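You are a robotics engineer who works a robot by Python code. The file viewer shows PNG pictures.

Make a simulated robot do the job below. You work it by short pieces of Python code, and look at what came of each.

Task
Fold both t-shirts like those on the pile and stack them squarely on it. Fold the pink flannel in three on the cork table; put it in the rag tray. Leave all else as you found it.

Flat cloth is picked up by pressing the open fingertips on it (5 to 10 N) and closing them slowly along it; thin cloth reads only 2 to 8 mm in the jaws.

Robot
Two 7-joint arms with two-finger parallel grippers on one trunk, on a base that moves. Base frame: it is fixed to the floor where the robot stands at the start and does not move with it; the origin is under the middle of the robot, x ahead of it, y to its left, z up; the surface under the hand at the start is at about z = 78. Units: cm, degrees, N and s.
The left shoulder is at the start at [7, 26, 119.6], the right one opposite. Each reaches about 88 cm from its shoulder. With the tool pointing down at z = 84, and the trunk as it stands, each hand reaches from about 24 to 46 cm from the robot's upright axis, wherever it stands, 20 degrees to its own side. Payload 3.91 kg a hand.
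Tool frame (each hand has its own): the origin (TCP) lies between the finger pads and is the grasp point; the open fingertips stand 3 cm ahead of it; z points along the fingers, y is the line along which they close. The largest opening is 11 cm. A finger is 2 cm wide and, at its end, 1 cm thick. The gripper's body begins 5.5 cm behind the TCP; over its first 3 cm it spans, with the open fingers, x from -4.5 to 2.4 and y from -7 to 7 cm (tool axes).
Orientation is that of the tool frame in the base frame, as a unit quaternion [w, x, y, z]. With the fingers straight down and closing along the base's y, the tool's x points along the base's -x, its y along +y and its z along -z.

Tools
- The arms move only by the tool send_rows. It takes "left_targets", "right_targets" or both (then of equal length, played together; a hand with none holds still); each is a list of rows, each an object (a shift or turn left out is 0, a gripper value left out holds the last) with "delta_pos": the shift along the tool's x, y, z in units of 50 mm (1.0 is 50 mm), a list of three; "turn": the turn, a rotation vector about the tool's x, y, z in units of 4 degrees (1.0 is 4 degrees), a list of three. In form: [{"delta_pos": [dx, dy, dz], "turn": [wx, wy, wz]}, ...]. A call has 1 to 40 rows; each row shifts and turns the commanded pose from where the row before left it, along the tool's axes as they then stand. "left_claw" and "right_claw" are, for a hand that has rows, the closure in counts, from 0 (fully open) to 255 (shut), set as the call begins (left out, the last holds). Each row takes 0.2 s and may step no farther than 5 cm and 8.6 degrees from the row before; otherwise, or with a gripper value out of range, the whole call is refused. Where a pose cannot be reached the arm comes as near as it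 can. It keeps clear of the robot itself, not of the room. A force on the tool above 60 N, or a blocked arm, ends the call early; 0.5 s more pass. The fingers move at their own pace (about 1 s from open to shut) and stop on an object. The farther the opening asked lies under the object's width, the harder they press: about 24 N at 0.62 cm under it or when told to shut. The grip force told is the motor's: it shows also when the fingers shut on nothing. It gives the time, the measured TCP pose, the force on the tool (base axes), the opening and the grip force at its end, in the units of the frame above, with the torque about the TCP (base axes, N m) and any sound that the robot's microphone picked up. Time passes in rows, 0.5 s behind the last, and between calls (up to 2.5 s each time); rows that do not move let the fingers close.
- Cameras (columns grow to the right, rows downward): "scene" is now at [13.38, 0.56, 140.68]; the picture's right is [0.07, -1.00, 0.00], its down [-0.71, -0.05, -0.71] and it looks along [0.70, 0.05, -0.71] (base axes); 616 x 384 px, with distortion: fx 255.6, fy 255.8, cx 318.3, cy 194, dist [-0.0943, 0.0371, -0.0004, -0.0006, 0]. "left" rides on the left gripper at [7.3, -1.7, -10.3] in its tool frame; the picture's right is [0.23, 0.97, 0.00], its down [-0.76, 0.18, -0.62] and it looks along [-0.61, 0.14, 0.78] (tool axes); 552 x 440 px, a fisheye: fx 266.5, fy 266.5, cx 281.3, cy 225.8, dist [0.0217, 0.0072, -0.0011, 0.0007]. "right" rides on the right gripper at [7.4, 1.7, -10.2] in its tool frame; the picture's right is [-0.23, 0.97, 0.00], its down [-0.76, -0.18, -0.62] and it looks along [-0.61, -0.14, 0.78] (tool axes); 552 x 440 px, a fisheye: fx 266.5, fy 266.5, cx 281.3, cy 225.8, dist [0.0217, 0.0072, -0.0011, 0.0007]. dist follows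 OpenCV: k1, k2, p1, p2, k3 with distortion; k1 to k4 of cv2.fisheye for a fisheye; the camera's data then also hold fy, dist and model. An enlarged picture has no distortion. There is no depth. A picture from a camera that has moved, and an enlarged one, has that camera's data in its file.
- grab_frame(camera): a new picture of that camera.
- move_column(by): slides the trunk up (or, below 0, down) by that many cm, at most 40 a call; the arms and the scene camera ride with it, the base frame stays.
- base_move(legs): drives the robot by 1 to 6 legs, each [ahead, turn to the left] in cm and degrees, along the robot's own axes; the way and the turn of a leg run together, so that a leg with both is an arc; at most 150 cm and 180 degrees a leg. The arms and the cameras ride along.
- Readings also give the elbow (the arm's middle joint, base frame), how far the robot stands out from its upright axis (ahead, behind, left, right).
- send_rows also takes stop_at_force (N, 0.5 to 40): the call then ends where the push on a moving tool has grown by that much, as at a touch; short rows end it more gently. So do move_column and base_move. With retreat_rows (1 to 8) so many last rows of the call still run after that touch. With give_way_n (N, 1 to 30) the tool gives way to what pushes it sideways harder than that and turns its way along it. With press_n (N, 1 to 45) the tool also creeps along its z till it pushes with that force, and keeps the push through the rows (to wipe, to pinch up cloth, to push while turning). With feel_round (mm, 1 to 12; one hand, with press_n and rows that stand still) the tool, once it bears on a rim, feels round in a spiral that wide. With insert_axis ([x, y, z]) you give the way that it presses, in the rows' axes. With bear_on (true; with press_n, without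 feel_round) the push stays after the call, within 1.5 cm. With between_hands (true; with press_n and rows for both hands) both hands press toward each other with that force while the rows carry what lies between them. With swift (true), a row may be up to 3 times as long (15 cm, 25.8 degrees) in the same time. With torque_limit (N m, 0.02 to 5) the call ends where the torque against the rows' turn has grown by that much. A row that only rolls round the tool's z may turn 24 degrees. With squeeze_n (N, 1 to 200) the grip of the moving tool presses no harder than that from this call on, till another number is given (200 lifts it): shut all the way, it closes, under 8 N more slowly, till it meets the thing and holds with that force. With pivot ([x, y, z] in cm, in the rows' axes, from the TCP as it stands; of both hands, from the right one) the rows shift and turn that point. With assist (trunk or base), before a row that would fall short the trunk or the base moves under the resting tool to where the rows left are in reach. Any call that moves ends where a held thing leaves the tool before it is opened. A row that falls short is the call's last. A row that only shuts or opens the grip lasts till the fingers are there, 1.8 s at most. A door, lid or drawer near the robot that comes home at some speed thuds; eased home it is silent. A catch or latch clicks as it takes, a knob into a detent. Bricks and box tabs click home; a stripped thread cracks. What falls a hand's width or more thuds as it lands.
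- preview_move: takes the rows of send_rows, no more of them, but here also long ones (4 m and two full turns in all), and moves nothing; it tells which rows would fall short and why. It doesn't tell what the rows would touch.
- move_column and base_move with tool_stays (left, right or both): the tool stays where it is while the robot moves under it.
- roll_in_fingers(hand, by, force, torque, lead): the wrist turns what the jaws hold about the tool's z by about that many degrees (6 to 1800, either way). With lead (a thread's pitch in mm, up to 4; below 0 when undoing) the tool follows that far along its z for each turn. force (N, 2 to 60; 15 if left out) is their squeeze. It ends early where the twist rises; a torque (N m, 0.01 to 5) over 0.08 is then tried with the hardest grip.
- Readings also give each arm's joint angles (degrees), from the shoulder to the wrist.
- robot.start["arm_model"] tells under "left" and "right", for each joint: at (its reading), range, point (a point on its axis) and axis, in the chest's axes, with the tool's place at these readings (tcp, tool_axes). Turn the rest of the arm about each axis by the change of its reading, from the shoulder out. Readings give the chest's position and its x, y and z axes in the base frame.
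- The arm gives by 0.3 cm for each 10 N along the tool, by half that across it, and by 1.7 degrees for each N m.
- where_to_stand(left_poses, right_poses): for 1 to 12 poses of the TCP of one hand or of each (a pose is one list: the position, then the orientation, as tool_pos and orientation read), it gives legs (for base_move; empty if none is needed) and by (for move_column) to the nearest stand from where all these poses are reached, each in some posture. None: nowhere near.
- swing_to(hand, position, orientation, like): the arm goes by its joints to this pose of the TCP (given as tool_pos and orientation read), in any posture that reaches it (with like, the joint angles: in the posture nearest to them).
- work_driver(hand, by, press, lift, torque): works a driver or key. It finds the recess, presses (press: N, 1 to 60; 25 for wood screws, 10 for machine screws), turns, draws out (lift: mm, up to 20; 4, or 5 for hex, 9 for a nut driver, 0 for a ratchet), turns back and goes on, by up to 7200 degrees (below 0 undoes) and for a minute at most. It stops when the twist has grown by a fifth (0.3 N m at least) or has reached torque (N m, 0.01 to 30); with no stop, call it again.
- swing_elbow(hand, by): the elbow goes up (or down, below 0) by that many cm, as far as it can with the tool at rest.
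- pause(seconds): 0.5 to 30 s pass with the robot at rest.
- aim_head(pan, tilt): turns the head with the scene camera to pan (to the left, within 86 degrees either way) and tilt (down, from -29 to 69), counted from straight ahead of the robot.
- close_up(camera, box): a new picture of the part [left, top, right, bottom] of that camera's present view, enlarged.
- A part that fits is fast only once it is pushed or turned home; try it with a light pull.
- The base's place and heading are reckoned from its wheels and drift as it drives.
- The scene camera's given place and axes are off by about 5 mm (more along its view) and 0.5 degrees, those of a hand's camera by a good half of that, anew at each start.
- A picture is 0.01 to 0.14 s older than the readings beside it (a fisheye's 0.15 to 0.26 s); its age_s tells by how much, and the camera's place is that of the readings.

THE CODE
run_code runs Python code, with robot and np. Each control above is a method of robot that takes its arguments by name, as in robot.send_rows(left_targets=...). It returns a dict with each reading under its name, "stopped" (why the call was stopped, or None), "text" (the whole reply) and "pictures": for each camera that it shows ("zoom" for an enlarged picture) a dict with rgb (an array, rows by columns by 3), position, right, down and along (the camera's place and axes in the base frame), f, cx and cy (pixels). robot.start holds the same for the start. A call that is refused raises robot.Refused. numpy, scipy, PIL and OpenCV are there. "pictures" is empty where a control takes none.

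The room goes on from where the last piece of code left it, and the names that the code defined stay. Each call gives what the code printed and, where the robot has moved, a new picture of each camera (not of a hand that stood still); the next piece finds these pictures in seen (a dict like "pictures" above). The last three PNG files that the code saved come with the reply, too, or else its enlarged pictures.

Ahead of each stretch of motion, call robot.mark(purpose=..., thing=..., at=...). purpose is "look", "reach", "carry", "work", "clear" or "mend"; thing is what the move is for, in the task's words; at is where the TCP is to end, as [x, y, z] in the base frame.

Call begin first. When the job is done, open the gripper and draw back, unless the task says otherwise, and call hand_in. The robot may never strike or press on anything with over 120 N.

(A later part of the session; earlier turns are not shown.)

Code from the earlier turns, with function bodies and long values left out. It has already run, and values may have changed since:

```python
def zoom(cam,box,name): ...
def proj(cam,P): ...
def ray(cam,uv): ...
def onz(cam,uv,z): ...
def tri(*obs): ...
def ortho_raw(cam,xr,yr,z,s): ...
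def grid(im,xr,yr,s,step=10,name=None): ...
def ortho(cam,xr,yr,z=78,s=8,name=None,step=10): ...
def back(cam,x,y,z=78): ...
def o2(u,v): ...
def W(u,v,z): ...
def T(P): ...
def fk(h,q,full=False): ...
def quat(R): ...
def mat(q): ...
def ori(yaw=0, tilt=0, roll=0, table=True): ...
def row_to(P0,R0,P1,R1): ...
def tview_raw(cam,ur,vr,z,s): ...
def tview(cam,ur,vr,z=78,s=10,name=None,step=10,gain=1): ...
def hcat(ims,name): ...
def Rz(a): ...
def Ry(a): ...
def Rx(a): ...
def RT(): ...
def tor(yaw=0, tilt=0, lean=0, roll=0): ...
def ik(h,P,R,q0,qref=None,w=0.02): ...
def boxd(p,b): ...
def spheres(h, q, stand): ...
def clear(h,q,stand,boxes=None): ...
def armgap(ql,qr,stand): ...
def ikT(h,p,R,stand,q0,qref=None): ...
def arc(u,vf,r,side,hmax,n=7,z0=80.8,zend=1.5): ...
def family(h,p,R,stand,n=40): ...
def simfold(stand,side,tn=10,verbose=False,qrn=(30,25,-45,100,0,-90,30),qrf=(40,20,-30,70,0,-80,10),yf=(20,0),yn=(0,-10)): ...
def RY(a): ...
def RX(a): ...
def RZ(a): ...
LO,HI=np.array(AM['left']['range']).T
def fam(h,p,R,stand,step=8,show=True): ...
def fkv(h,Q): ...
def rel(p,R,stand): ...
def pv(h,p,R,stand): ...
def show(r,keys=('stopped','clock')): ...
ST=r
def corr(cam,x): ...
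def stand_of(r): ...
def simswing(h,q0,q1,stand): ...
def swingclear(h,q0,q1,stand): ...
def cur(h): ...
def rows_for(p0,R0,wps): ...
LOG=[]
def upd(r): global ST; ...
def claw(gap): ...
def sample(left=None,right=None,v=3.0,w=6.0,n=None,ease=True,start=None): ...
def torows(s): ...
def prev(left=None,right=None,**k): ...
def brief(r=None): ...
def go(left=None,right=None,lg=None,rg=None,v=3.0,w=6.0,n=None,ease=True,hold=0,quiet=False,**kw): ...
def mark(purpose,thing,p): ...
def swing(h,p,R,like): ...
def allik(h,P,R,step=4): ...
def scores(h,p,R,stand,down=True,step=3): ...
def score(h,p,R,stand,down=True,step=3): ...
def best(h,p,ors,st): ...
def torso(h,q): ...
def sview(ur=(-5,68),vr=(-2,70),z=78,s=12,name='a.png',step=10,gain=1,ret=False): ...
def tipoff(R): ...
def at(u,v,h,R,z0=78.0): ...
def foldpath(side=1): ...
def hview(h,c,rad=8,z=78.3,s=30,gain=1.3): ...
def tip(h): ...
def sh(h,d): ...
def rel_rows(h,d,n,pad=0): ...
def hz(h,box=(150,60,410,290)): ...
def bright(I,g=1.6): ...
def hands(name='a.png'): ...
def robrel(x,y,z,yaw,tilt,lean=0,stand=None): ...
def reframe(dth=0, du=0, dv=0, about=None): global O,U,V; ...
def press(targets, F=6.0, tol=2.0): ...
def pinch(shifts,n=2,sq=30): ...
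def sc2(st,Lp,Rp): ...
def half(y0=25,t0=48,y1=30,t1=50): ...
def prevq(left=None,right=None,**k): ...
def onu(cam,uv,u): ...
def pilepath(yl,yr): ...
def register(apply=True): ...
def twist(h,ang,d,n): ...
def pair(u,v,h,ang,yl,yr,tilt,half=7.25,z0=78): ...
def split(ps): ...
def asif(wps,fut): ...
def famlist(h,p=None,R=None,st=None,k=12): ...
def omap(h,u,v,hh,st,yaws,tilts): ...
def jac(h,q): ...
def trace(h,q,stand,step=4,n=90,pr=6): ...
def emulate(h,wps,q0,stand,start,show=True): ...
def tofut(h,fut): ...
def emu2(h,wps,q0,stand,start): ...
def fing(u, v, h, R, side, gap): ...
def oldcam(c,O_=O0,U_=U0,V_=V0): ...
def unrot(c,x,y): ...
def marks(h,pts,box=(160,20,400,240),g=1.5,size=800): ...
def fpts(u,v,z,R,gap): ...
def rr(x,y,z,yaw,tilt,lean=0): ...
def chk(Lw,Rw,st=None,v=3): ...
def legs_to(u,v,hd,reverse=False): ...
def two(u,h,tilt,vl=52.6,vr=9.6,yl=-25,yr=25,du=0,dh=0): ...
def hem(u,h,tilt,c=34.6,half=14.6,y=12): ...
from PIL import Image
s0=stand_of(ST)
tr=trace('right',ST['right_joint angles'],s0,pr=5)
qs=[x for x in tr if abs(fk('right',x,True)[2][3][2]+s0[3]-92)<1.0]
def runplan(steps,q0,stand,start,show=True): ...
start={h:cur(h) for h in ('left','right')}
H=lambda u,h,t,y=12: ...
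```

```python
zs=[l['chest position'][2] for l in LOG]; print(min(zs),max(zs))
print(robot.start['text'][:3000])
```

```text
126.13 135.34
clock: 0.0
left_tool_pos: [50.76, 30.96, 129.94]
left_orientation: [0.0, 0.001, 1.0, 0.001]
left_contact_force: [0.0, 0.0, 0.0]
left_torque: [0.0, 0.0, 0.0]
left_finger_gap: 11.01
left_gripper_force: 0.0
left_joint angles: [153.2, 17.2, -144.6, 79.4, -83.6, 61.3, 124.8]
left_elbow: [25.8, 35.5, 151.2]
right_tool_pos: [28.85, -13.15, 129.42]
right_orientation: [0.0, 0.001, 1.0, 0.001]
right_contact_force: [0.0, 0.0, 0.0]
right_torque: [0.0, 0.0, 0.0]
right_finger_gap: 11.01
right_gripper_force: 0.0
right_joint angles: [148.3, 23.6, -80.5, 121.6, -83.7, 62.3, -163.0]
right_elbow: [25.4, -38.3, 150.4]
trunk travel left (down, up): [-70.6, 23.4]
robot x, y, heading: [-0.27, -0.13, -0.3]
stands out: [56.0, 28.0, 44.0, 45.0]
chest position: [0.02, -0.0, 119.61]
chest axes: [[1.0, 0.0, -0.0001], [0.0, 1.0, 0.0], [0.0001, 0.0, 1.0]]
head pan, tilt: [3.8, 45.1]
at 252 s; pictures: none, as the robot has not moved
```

```python
for qr in ([57,30,-120,122,65,-71,40],[15,25,-60,123,41,-65,10],[2,13,-39,123,29,-64,-2]):
  q0={'left':ST['left_joint angles'],'right':qr}
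  print('==',qr)
  runplan([('rows',[H(2.5,13,55)]),('col',12),('base',-22),('rows',[H(-10,32,55)]),('base',11),('rows',[H(10,28,58),H(18,15,64)]),('base',39),('col',-9),('rows',[H(59.3,2.2,50)])],q0,s0,start)
```

```text
== [57, 30, -120, 122, 65, -71, 40]
   left err 0.01 q [  7.  27. -27. 129. -14. -70.  43.] margin 15 shelf 35.4 torso 8.2 elbow z 93
   right err 0.35 q [  70.   24. -132.  125.   84.  -80.   37.] margin 0 shelf 37.7 torso 7.7 elbow z 112
col 12 shelf [np.float64(33.6), np.float64(35.1)]
base -22 -> [-71.3  30.3   0.3 138.3] shelf [np.float64(55.3), np.float64(57.0)]
   left err 0.05 q [ 35.  25. -23. 117. -74. -67.  98.] margin 10 shelf 45.8 torso 8.2 elbow z 111
   right err 0.67 q [ 24.   3. -35. 116.  48. -81. -23.] margin 0 shelf 47.6 torso 4.2 elbow z 105
base 11 -> [-60.3  30.4   0.3 138.3] shelf [np.float64(35.1), np.float64(36.6)]
   left err 0.0 q [ 38.  17. -46.  59.  -0. -22.  42.] margin 16 shelf 21.5 torso 6.6 elbow z 111
   right err 0.0 q [ 31. -15.  12.  56.  -4. -24. -22.] margin 3 shelf 23.6 torso -2.0 elbow z 109
base 39 -> [-21.3  30.6   0.3 138.3] shelf [np.float64(2.2), np.float64(2.6)]
col -9 shelf [np.float64(8.1), np.float64(8.1)]
   left err 0.0 q [ 49.   9. -45.  35. -14. -21.  44.] margin 32 shelf 4.9 torso 5.3 elbow z 106
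   right err 0.0 q [ 45. -13.  12.  31.   3. -27. -22.] margin 8 shelf 4.9 torso 0.2 elbow z 105
== [15, 25, -60, 123, 41, -65, 10]
   left err 0.01 q [  7.  27. -27. 129. -14. -70.  43.] margin 15 shelf 35.4 torso 8.2 elbow z 93
   right err 0.07 q [ 19.  14. -60. 125.  79. -71. -30.] margin 5 shelf 38.0 torso 5.5 elbow z 91
col 12 shelf [np.float64(33.6), np.float64(35.3)]
base -22 -> [-71.3  30.3   0.3 138.3] shelf [np.float64(55.3), np.float64(57.2)]
   left err 0.05 q [ 35.  25. -23. 117. -74. -67.  98.] margin 10 shelf 45.8 torso 8.2 elbow z 111
   right err 0.03 q [ 24.   1. -35. 116.  56. -81. -31.] margin 4 shelf 47.6 torso 3.8 elbow z 105
base 11 -> [-60.3  30.4   0.3 138.3] shelf [np.float64(35.1), np.float64(36.6)]
   left err 0.0 q [ 38.  17. -46.  59.  -0. -22.  42.] margin 16 shelf 21.5 torso 6.6 elbow z 111
   right err 0.0 q [ 32. -17.  16.  56.  -5. -25. -26.] margin 1 shelf 23.6 torso -2.8 elbow z 109
base 39 -> [-21.3  30.6   0.3 138.3] shelf [np.float64(2.2), np.float64(2.6)]
col -9 shelf [np.float64(8.1), np.float64(8.1)]
   left err 0.0 q [ 49.   9. -45.  35. -14. -21.  44.] margin 32 shelf 4.9 torso 5.3 elbow z 106
   right err 0.0 q [ 46. -14.  16.  31.   4. -26. -26.] margin 6 shelf 4.9 torso -0.1 elbow z 106
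== [2, 13, -39, 123, 29, -64, -2]
   left err 0.01 q [  7.  27. -27. 129. -14. -70.  43.] margin 15 shelf 35.4 torso 8.2 elbow z 93
   right err 0.04 q [  7.   3. -41. 126.  64. -69. -39.] margin 18 shelf 38.0 torso 3.3 elbow z 89
col 12 shelf [np.float64(33.6), np.float64(35.3)]
base -22 -> [-71.3  30.3   0.3 138.3] shelf [np.float64(55.3), np.float64(57.2)]
   left err 0.05 q [ 35.  25. -23. 117. -74. -67.  98.] margin 10 shelf 45.8 torso 8.2 elbow z 111
   right err 0.01 q [ 25.  -3. -34. 115.  69. -80. -48.] margin 12 shelf 47.6 torso 2.3 elbow z 105
base 11 -> [-60.3  30.4   0.3 138.3] shelf [np.float64(35.1), np.float64(36.6)]
   left err 0.0 q [ 38.  17. -46.  59.  -0. -22.  42.] margin 16 shelf 21.5 torso 6.6 elbow z 111
   right err 0.01 q [ 32. -17.  16.  56.  -5. -25. -26.] margin 0 shelf 23.6 torso -2.8 elbow z 109
base 39 -> [-21.3  30.6   0.3 138.3] shelf [np.float64(2.2), np.float64(2.6)]
col -9 shelf [np.float64(8.1), np.float64(8.1)]
   left err 0.0 q [ 49.   9. -45.  35. -14. -21.  44.] margin 32 shelf 4.9 torso 5.3 elbow z 106
   right err 0.0 q [ 46. -14.  16.  31.   4. -26. -26.] margin 6 shelf 4.9 torso -0.1 elbow z 106
at 252 s; pictures: none, as the robot has not moved
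```

```python
print(LO,HI)
for qr in ([57,30,-120,122,65,-71,40],[15,25,-60,123,41,-65,10]):
 for y,c in ((16,32.5),(22,32.5),(22,31.5)):
  H=lambda u,h,t,y=y,c=c: hem(u,h,t,c=c,half=15.1,y=y)
  q0={'left':ST['left_joint angles'],'right':qr}
  print('==',qr,y,c)
  runplan([('rows',[H(4,13,55)]),('col',12),('base',-23.5),('rows',[H(-10,32,55)]),('base',11),('rows',[H(10,28,58),H(17,14,64)]),('base',40),('col',-8),('rows',[H(59.3,2.2,50)])],q0,s0,start)
```

```text
[ -66.  -23. -147.    2.  -84. -115. -172.] [170. 147. 147. 144.  84. 115. 172.]
== [57, 30, -120, 122, 65, -71, 40] 16 32.5
   left err 0.01 q [ 12.  28. -27. 126. -27. -67.  55.] margin 18 shelf 33.8 torso 8.3 elbow z 93
   right err 0.09 q [  59.   41. -100.  125.    9.  -72.   79.] margin 19 shelf 36.1 torso 8.7 elbow z 110
col 12 shelf [np.float64(31.9), np.float64(33.7)]
base -23.5 -> [-72.8  30.3   0.3 138.3] shelf [np.float64(55.2), np.float64(57.1)]
   left err 0.01 q [ 35.  24. -24. 114. -67. -63.  89.] margin 17 shelf 45.7 torso 7.9 elbow z 111
   right err 0.05 q [ 68.  36. -78. 114. -48. -59. 118.] margin 19 shelf 47.5 torso 9.7 elbow z 127
base 11 -> [-61.8  30.4   0.3 138.3] shelf [np.float64(34.8), np.float64(36.5)]
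   left err 0.0 q [ 39.  14. -43.  53.  -4. -16.  38.] margin 21 shelf 22.1 torso 5.6 elbow z 111
   right err 0.0 q [ 56.  17. -94.  52.   9. -21.  81.] margin 31 shelf 24.2 torso 6.1 elbow z 117
base 40 -> [-21.8  30.6   0.3 138.3] shelf [np.float64(2.8), np.float64(1.2)]
col -8 shelf [np.float64(8.0), np.float64(7.5)]
   left err 0.0 q [ 53.   4. -44.  22. -15. -13.  38.] margin 20 shelf 4.8 torso 4.7 elbow z 109
   right err 0.0 q [ 60.   3. -91.  21. -11.  -6.  85.] margin 19 shelf 3.0 torso 4.9 elbow z 111
== [57, 30, -120, 122, 65, -71, 40] 22 32.5
   left err 0.0 q [ 16.  33. -29. 125. -38. -59.  66.] margin 18 shelf 33.0 torso 8.4 elbow z 96
   right err 0.09 q [  68.   42. -109.  125.    6.  -64.   86.] margin 19 shelf 35.4 torso 8.9 elbow z 114
col 12 shelf [np.float64(31.0), np.float64(33.5)]
base -23.5 -> [-72.8  30.3   0.3 138.3] shelf [np.float64(54.3), np.float64(57.0)]
   left err 0.0 q [ 38.  30. -30. 113. -61. -54.  87.] margin 19 shelf 44.9 torso 9.0 elbow z 114
   right err 0.0 q [  83.   38. -102.  114.  -29.  -50.  117.] margin 19 shelf 47.4 torso 10.1 elbow z 134
base 11 -> [-61.8  30.4   0.3 138.3] shelf [np.float64(34.0), np.float64(36.4)]
   left err 0.0 q [ 41.  15. -42.  51. -11. -11.  36.] margin 25 shelf 21.2 torso 5.8 elbow z 112
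   right err 0.0 q [  62.   17. -109.   50.   12.  -15.   93.] margin 31 shelf 23.5 torso 6.3 elbow z 120
base 40 -> [-21.8  30.6   0.3 138.3] shelf [np.float64(1.2), np.float64(0.2)]
col -8 shelf [np.float64(7.8), np.float64(5.8)]
   left err 0.23 q [ 57.   3. -47.  12. -20.  -4.  36.] margin 10 shelf 3.2 torso 4.8 elbow z 111
   right err 0.01 q [  62.    1. -109.   16.   -7.    5.   97.] margin 14 shelf 2.8 torso 4.9 elbow z 112
== [57, 30, -120, 122, 65, -71, 40] 22 31.5
   left err 0.0 q [ 16.  31. -30. 125. -37. -61.  64.] margin 18 shelf 33.1 torso 8.4 elbow z 95
   right err 0.04 q [  69.   43. -111.  126.    7.  -63.   85.] margin 18 shelf 35.4 torso 8.9 elbow z 115
col 12 shelf [np.float64(31.2), np.float64(33.5)]
base -23.5 -> [-72.8  30.3   0.3 138.3] shelf [np.float64(54.4), np.float64(57.0)]
   left err 0.0 q [ 38.  29. -30. 113. -62. -56.  87.] margin 19 shelf 45.0 torso 8.7 elbow z 113
   right err 0.0 q [  85.   39. -105.  115.  -26.  -49.  116.] margin 19 shelf 47.4 torso 10.3 elbow z 135
base 11 -> [-61.8  30.4   0.3 138.3] shelf [np.float64(34.1), np.float64(36.4)]
   left err 0.0 q [ 41.  14. -42.  51. -10. -11.  36.] margin 24 shelf 21.4 torso 5.7 elbow z 112
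   right err 0.0 q [  63.   18. -111.   51.   13.  -15.   94.] margin 31 shelf 23.5 torso 6.5 elbow z 120
base 40 -> [-21.8  30.6   0.3 138.3] shelf [np.float64(1.5), np.float64(0.2)]
col -8 shelf [np.float64(7.8), np.float64(5.7)]
   left err 0.26 q [ 57.   2. -46.  13. -19.  -5.  36.] margin 11 shelf 3.7 torso 4.7 elbow z 111
   right err 0.0 q [  63.    3. -111.   19.   -6.    5.   99.] margin 17 shelf 2.7 torso 5.1 elbow z 112
== [15, 25, -60, 123, 41, -65, 10] 16 32.5
   left err 0.01 q [ 12.  28. -27. 126. -27. -67.  55.] margin 18 shelf 33.8 torso 8.3 elbow z 93
   right err 0.04 q [ 18.  29. -47. 125.   3. -71.  39.] margin 19 shelf 36.1 torso 7.7 elbow z 94
col 12 shelf [np.float64(31.9), np.float64(33.7)]
base -23.5 -> [-72.8  30.3   0.3 138.3] shelf [np.float64(55.2), np.float64(57.1)]
   left err 0.01 q [ 35.  24. -24. 114. -67. -63.  89.] margin 17 shelf 45.7 torso 7.9 elbow z 111
   right err 0.05 q [ 29.   7. -10. 113. -68. -74.  71.] margin 16 shelf 47.5 torso 5.1 elbow z 107
base 11 -> [-61.8  30.4   0.3 138.3] shelf [np.float64(34.8), np.float64(36.5)]
   left err 0.0 q [ 39.  14. -43.  53.  -4. -16.  38.] margin 21 shelf 22.1 torso 5.6 elbow z 111
   right err 0.0 q [ 39.  10. -43.  53.  -1. -19.  35.] margin 23 shelf 24.2 torso 4.8 elbow z 110
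base 40 -> [-21.8  30.6   0.3 138.3] shelf [np.float64(2.8), np.float64(2.9)]
col -8 shelf [np.float64(8.0), np.float64(8.0)]
   left err 0.0 q [ 53.   4. -44.  22. -15. -13.  38.] margin 20 shelf 4.8 torso 4.7 elbow z 109
   right err 0.0 q [ 53.   1. -42.  21. -12. -15.  36.] margin 19 shelf 4.8 torso 4.0 elbow z 109
== [15, 25, -60, 123, 41, -65, 10] 22 32.5
   left err 0.0 q [ 16.  33. -29. 125. -38. -59.  66.] margin 18 shelf 33.0 torso 8.4 elbow z 96
   right err 0.11 q [ 25.  35. -47. 125. -22. -64.  65.] margin 19 shelf 35.4 torso 7.9 elbow z 98
col 12 shelf [np.float64(31.0), np.float64(33.5)]
base -23.5 -> [-72.8  30.3   0.3 138.3] shelf [np.float64(54.3), np.float64(57.0)]
   left err 0.0 q [ 38.  30. -30. 113. -61. -54.  87.] margin 19 shelf 44.9 torso 9.0 elbow z 114
   right err 0.0 q [ 45.  30. -43. 113. -57. -57.  94.] margin 19 shelf 47.4 torso 8.9 elbow z 116
base 11 -> [-61.8  30.4   0.3 138.3] shelf [np.float64(34.0), np.float64(36.4)]
   left err 0.0 q [ 41.  15. -42.  51. -11. -11.  36.] margin 25 shelf 21.2 torso 5.8 elbow z 112
   right err 0.0 q [ 44.  15. -56.  51.  -3. -13.  47.] margin 30 shelf 23.5 torso 5.7 elbow z 113
base 40 -> [-21.8  30.6   0.3 138.3] shelf [np.float64(1.2), np.float64(1.6)]
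col -8 shelf [np.float64(7.8), np.float64(7.8)]
   left err 0.23 q [ 57.   3. -47.  12. -20.  -4.  36.] margin 10 shelf 3.2 torso 4.8 elbow z 111
   right err 0.16 q [ 58.  -0. -59.  11. -17.  -2.  48.] margin 9 shelf 2.8 torso 4.5 elbow z 112
== [15, 25, -60, 123, 41, -65, 10] 22 31.5
   left err 0.0 q [ 16.  31. -30. 125. -37. -61.  64.] margin 18 shelf 33.1 torso 8.4 elbow z 95
   right err 0.04 q [ 26.  38. -48. 125. -23. -63.  67.] margin 19 shelf 35.4 torso 7.9 elbow z 99
col 12 shelf [np.float64(31.2), np.float64(33.5)]
base -23.5 -> [-72.8  30.3   0.3 138.3] shelf [np.float64(54.4), np.float64(57.0)]
   left err 0.0 q [ 38.  29. -30. 113. -62. -56.  87.] margin 19 shelf 45.0 torso 8.7 elbow z 113
   right err 0.0 q [ 46.  33. -45. 113. -55. -56.  94.] margin 19 shelf 47.4 torso 9.3 elbow z 117
base 11 -> [-61.8  30.4   0.3 138.3] shelf [np.float64(34.1), np.float64(36.4)]
   left err 0.0 q [ 41.  14. -42.  51. -10. -11.  36.] margin 24 shelf 21.4 torso 5.7 elbow z 112
   right err 0.0 q [ 44.  16. -57.  51.  -4. -12.  49.] margin 31 shelf 23.5 torso 5.9 elbow z 113
base 40 -> [-21.8  30.6   0.3 138.3] shelf [np.float64(1.5), np.float64(1.5)]
col -8 shelf [np.float64(7.8), np.float64(7.8)]
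   left err 0.26 q [ 57.   2. -46.  13. -19.  -5.  36.] margin 11 shelf 3.7 torso 4.7 elbow z 111
   right err 0.09 q [ 58.   1. -60.  11. -17.  -1.  49.] margin 9 shelf 2.7 torso 4.8 elbow z 112
at 252 s; pictures: none, as the robot has not moved
```

```python
H=lambda u,h,t,y=16,c=32.5,half=15.1: hem(u,h,t,c=c,half=half,y=y)
mark('work','green t-shirt',(-17,32.5,105))
upd(robot.swing_elbow(hand='right',by=-14)); brief()
Lw,Rw=split([H(4,13,55)])
if chk(Lw,Rw):
    go(Lw,Rw,v=2.5)
    upd(robot.move_column(by=12)); brief()
    upd(robot.base_move(legs=[[-19,0]])); brief()
    register()
    sview((-15,50),(-2,68),name='a.png',s=12)
```

```text
t 253.5 stopped: None stand [-49.3  30.4   0.3 126.3]
  left [-0.9  49.54 89.14] F [-1.3, -0.5, -0.8] gap 0.34 gf 23.9 q [1, 27, -28, 126, -6, -61, 32] shelf 37.8
  right [-0.84 19.26 89.1 ] F [-0.1, 0.1, 0.0] gap 0.3 gf 24.4 q [15, 25, -61, 123, 41, -66, 10] shelf 40.2
  left err 0.01 end [ 12.  28. -27. 126. -27. -67.  55.] shelf 33.8 elbow z 93
  right err 0.04 end [ 18.  29. -47. 125.   4. -71.  40.] shelf 36.1 elbow z 95
  every row is in reach
t 255.2 stopped: None stand [-49.3  30.5   0.3 126.3]
  left [ 2.07 48.15 93.37] F [-1.0, -0.8, -0.7] gap 0.34 gf 24.1 q [12, 28, -27, 126, -28, -67, 55] shelf 33.8
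  right [ 2.07 16.87 93.37] F [-0.2, 0.1, -0.1] gap 0.3 gf 24.0 q [19, 30, -47, 126, 2, -71, 41] shelf 36.2
t 257.5 stopped: None stand [-49.2  30.5   0.3 138.3]
  left [  2.08  48.16 105.29] F [-1.0, -0.6, -0.6] gap 0.34 gf 25.0 q [12, 28, -28, 126, -27, -67, 55] shelf 31.9
  right [  2.15  16.87 105.35] F [-0.1, 0.0, -0.5] gap 0.3 gf 24.2 q [19, 30, -48, 126, 4, -71, 40] shelf 33.6
t 259.3 stopped: None stand [-67.7  30.3   0.4 138.3]
  left [-16.48  48.18 105.17] F [-0.8, -0.7, -0.6] gap 0.34 gf 23.7 q [12, 28, -27, 126, -28, -67, 55] shelf 50.1
  right [-16.35  16.89 105.23] F [0.4, 0.0, -0.4] gap 0.3 gf 23.6 q [19, 30, -48, 126, 3, -71, 40] shelf 52.0
register [ 0.46 -0.1  -0.09] n 33 inliers [6, 14, 12]
at 260 s; pictures: scene, right, left, a.png
```

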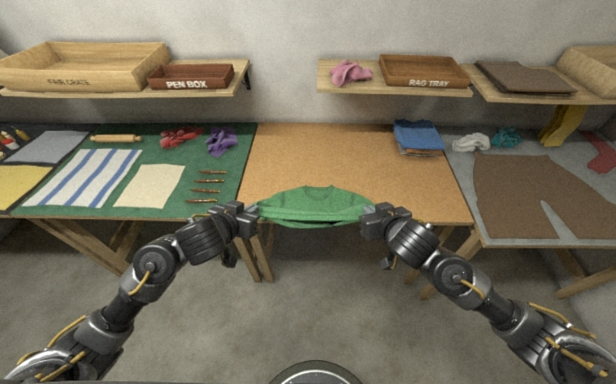

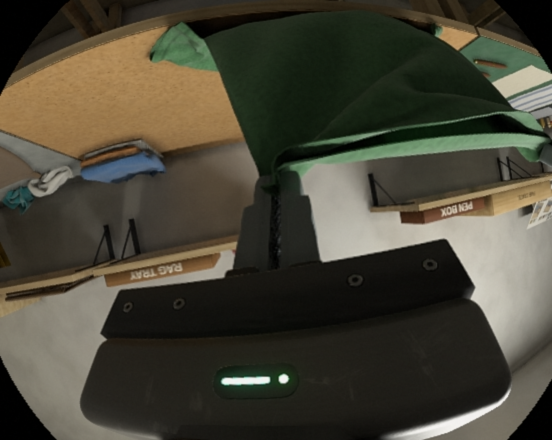

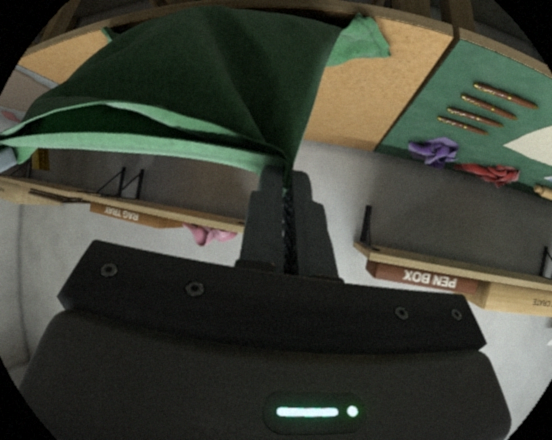

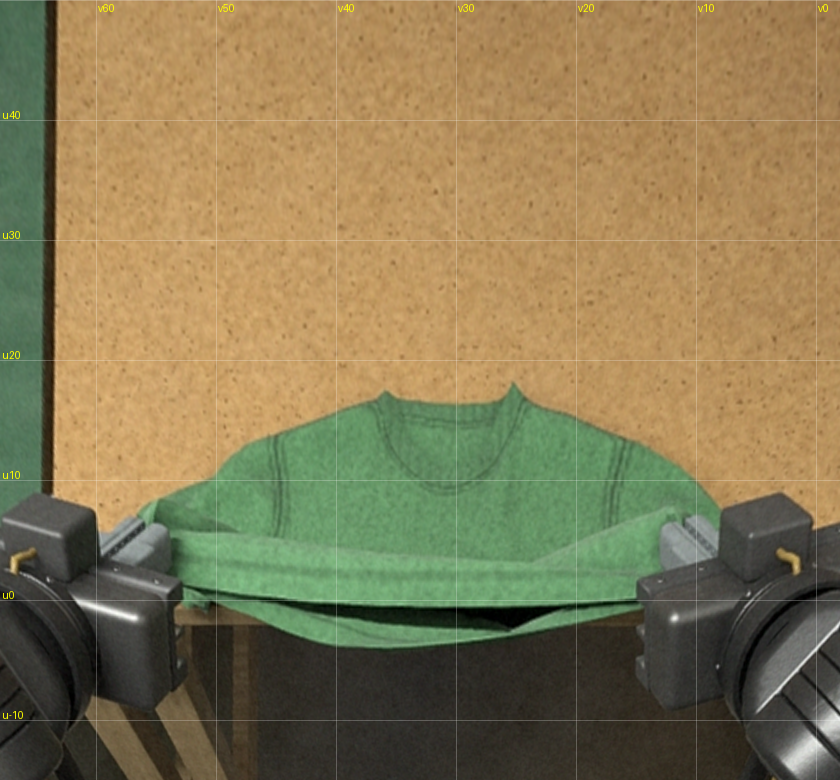

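```python
H=lambda u,h,t,y=16,c=32.0,half=15.1: hem(u,h,t,c=c,half=half,y=y)
q0={h:ST[h+'_joint angles'] for h in ('left','right')}; start={h:cur(h) for h in q0}
print(tip('left'),tip('right'))
runplan([('rows',[H(-9,32,55)]),('base',9.5),('rows',[H(10,28.5,58),H(17,21,62),H(19,13,64)]),('base',37.5),('col',-7),('rows',[H(59.3,2.2,50)])],q0,stand_of(ST),start)
mark('work','green t-shirt',(57,32,82.5))
Lw,Rw=split([H(-9,32,55)])
if chk(Lw,Rw):
    go(Lw,Rw,v=2.5)
    sview((-15,50),(-2,68),name='a.png',s=12)
    hcat([bright(Image.fromarray(robot.grab_frame(camera=h)['pictures'][h]['rgb']).rotate(180)) for h in ('left','right')],'b.png')
```

```text
[-14.23  48.   102.78] [-14.33  17.81 102.86]
   left err 0.02 q [ 37.  25. -29. 122. -83. -66. 111.] margin 1 shelf 44.8 torso 8.0 elbow z 112
   right err 0.56 q [ 41.  26. -36. 122. -81. -68. 115.] margin 3 shelf 46.5 torso 6.5 elbow z 114
base 9.5 -> [-58.   31.1  -0.  138.3] shelf [np.float64(35.4), np.float64(37.0)]
   left err 0.01 q [ 37.  15. -46.  58.  -0. -18.  40.] margin 6 shelf 20.4 torso 6.1 elbow z 110
   right err 0.01 q [ 40.  15. -56.  57.   3. -19.  47.] margin 8 shelf 22.4 torso 6.2 elbow z 111
base 37.5 -> [-20.5  31.1  -0.  138.3] shelf [np.float64(3.9), np.float64(3.7)]
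col -7 shelf [np.float64(8.5), np.float64(8.5)]
   left err 0.0 q [ 49.   6. -46.  30. -13. -17.  41.] margin 28 shelf 4.9 torso 4.9 elbow z 108
   right err 0.0 q [ 51.   5. -55.  29. -12. -15.  49.] margin 27 shelf 4.6 torso 4.8 elbow z 109
  left err 0.02 end [ 37.  25. -29. 122. -83. -66. 111.] shelf 44.8 elbow z 112
  right err 0.56 end [ 41.  26. -36. 122. -81. -68. 115.] shelf 46.5 elbow z 114
  every row is in reach
t 261.6 stopped: None stand [-68.   31.1  -0.  138.3]
  left [-11.29  47.68 112.62] F [-1.1, -0.9, -0.8] gap 0.34 gf 24.2 q [40, 29, -34, 123, -78, -65, 112] shelf 45.2
  right [-11.31  16.36 112.6 ] F [-0.4, -0.1, -0.5] gap 0.3 gf 23.9 q [41, 25, -34, 122, -83, -68, 116] shelf 46.9
at 263 s; pictures: scene, right, left, a.png, b.png
```

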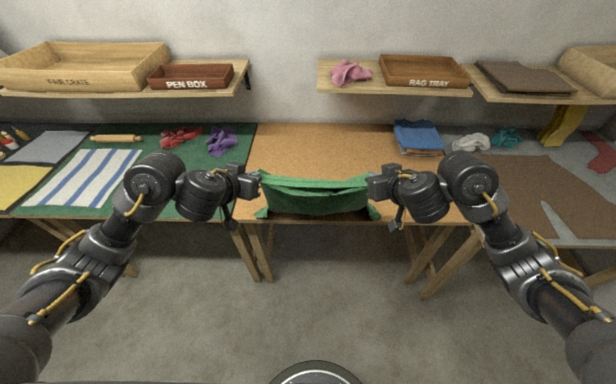

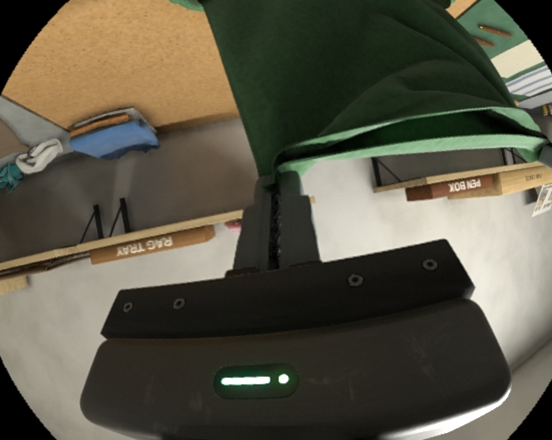

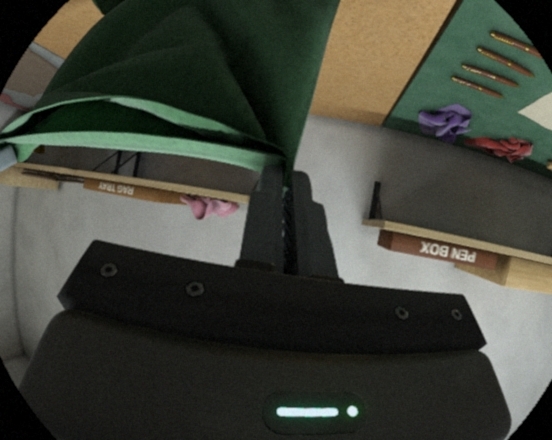

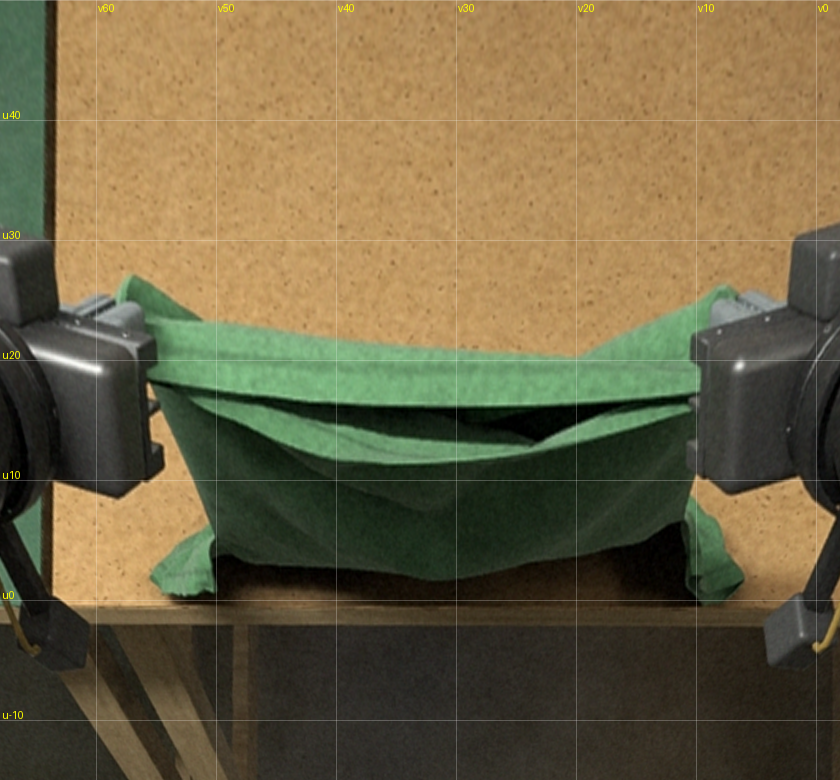

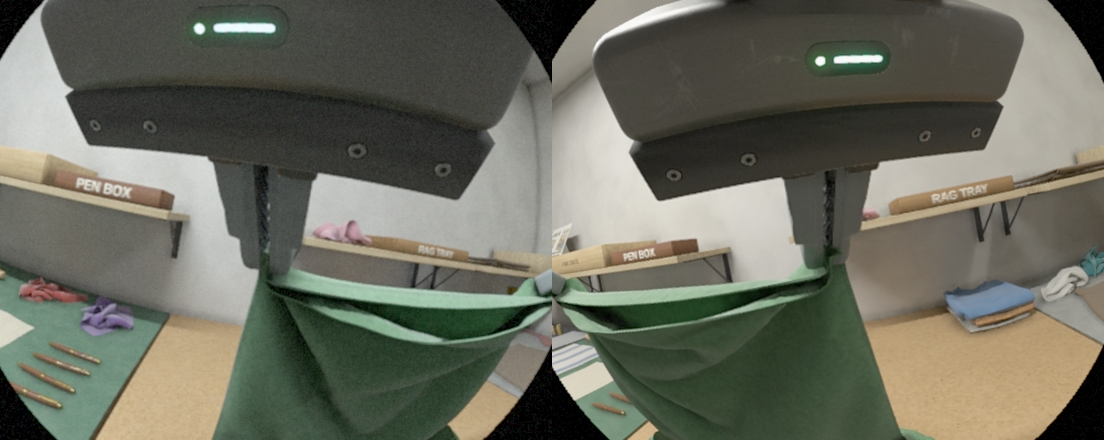

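```python
upd(robot.base_move(legs=[[9.5,0]])); brief()
Lw,Rw=split([H(10,28.5,58),H(17,21,62),H(19,13,64)])
if chk(Lw,Rw):
    go(Lw,Rw,v=2.5)
    sview((-8,50),(-2,68),name='a.png',s=12)
    hcat([bright(Image.fromarray(robot.grab_frame(camera=h)['pictures'][h]['rgb']).rotate(180)) for h in ('left','right')],'b.png')
```

```text
t 264.6 stopped: None stand [-58.8  31.1  -0.  138.3]
  left [ -2.11  47.7  112.72] F [-1.5, -0.7, -0.7] gap 0.34 gf 23.4 q [40, 29, -34, 123, -78, -65, 112] shelf 36.2
  right [ -2.12  16.37 112.68] F [-0.6, 0.1, -0.5] gap 0.3 gf 24.2 q [40, 25, -34, 122, -83, -68, 115] shelf 37.8
  left err 0.0 end [ 40.  15. -51.  54.   0. -17.  44.] shelf 20.5 elbow z 111
  right err 0.01 end [ 41.  14. -55.  54.   2. -18.  46.] shelf 22.4 elbow z 111
  every row is in reach
t 267.9 stopped: None stand [-58.6  31.1  -0.  138.3]
  left [16.87 47.71 92.86] F [-1.0, -0.7, -0.6] gap 0.34 gf 23.9 q [40, 15, -52, 54, 1, -17, 45] shelf 22.0
  right [16.9  16.31 92.86] F [-0.3, 0.0, 0.0] gap 0.3 gf 24.2 q [41, 14, -55, 54, 2, -18, 46] shelf 23.7
at 268 s; pictures: scene, right, left, a.png, b.png
```

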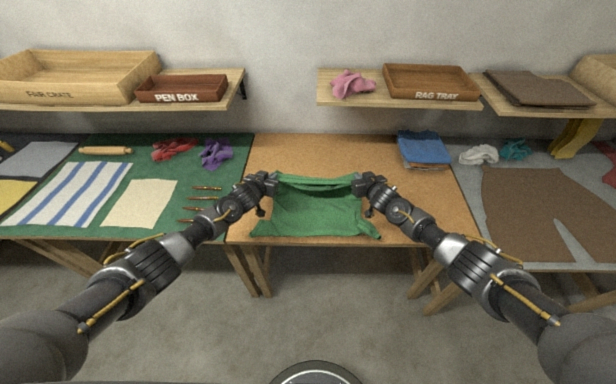

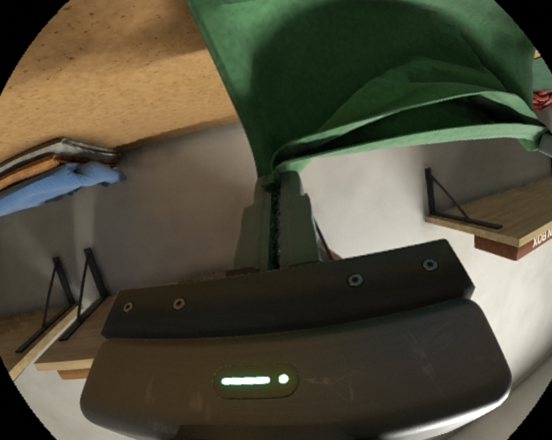

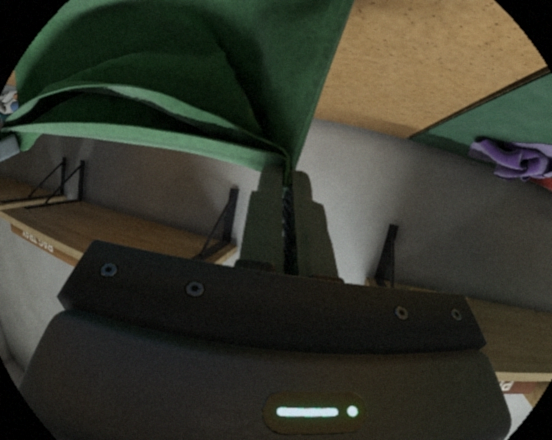

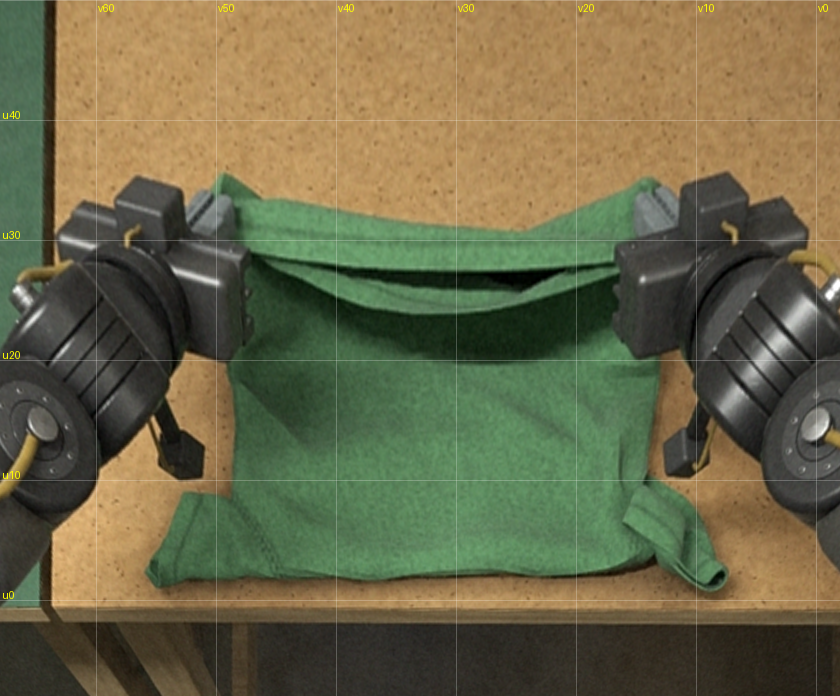

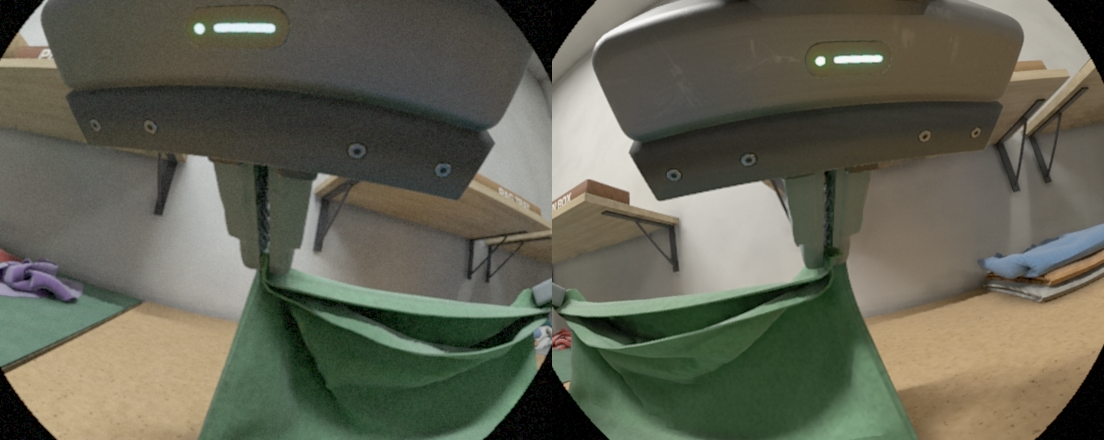

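```python
upd(robot.base_move(legs=[[37,0]])); brief()
if not ST['stopped']:
    upd(robot.move_column(by=-7)); brief()
register()
sview((-3,66),(-2,68),name='a.png',s=12)
print(tip('left'),tip('right'))
```

```text
t 270.7 stopped: None stand [-22.1  30.9   0.  138.3]
  left [53.41 47.44 92.99] F [-1.1, -0.7, -0.3] gap 0.34 gf 24.0 q [40, 15, -52, 55, 1, -17, 45] shelf 4.1
  right [53.47 16.05 93.  ] F [-0.3, -0.2, -0.1] gap 0.3 gf 24.6 q [41, 14, -55, 54, 2, -18, 46] shelf 4.1
t 272.3 stopped: None stand [-21.9  30.9   0.  131.4]
  left [53.55 47.49 85.92] F [-0.8, -0.6, -0.5] gap 0.34 gf 23.8 q [40, 15, -52, 54, 1, -17, 45] shelf 9.1
  right [53.57 16.06 86.  ] F [-0.1, -0.3, -0.1] gap 0.3 gf 24.0 q [41, 14, -55, 54, 2, -18, 46] shelf 9.2
register [-0.27 -0.44  0.08] n 46 inliers [29, 11, 0]
[56.1  46.93 83.88] [56.26 16.8  83.96]
at 273 s; pictures: scene, right, left, a.png
```

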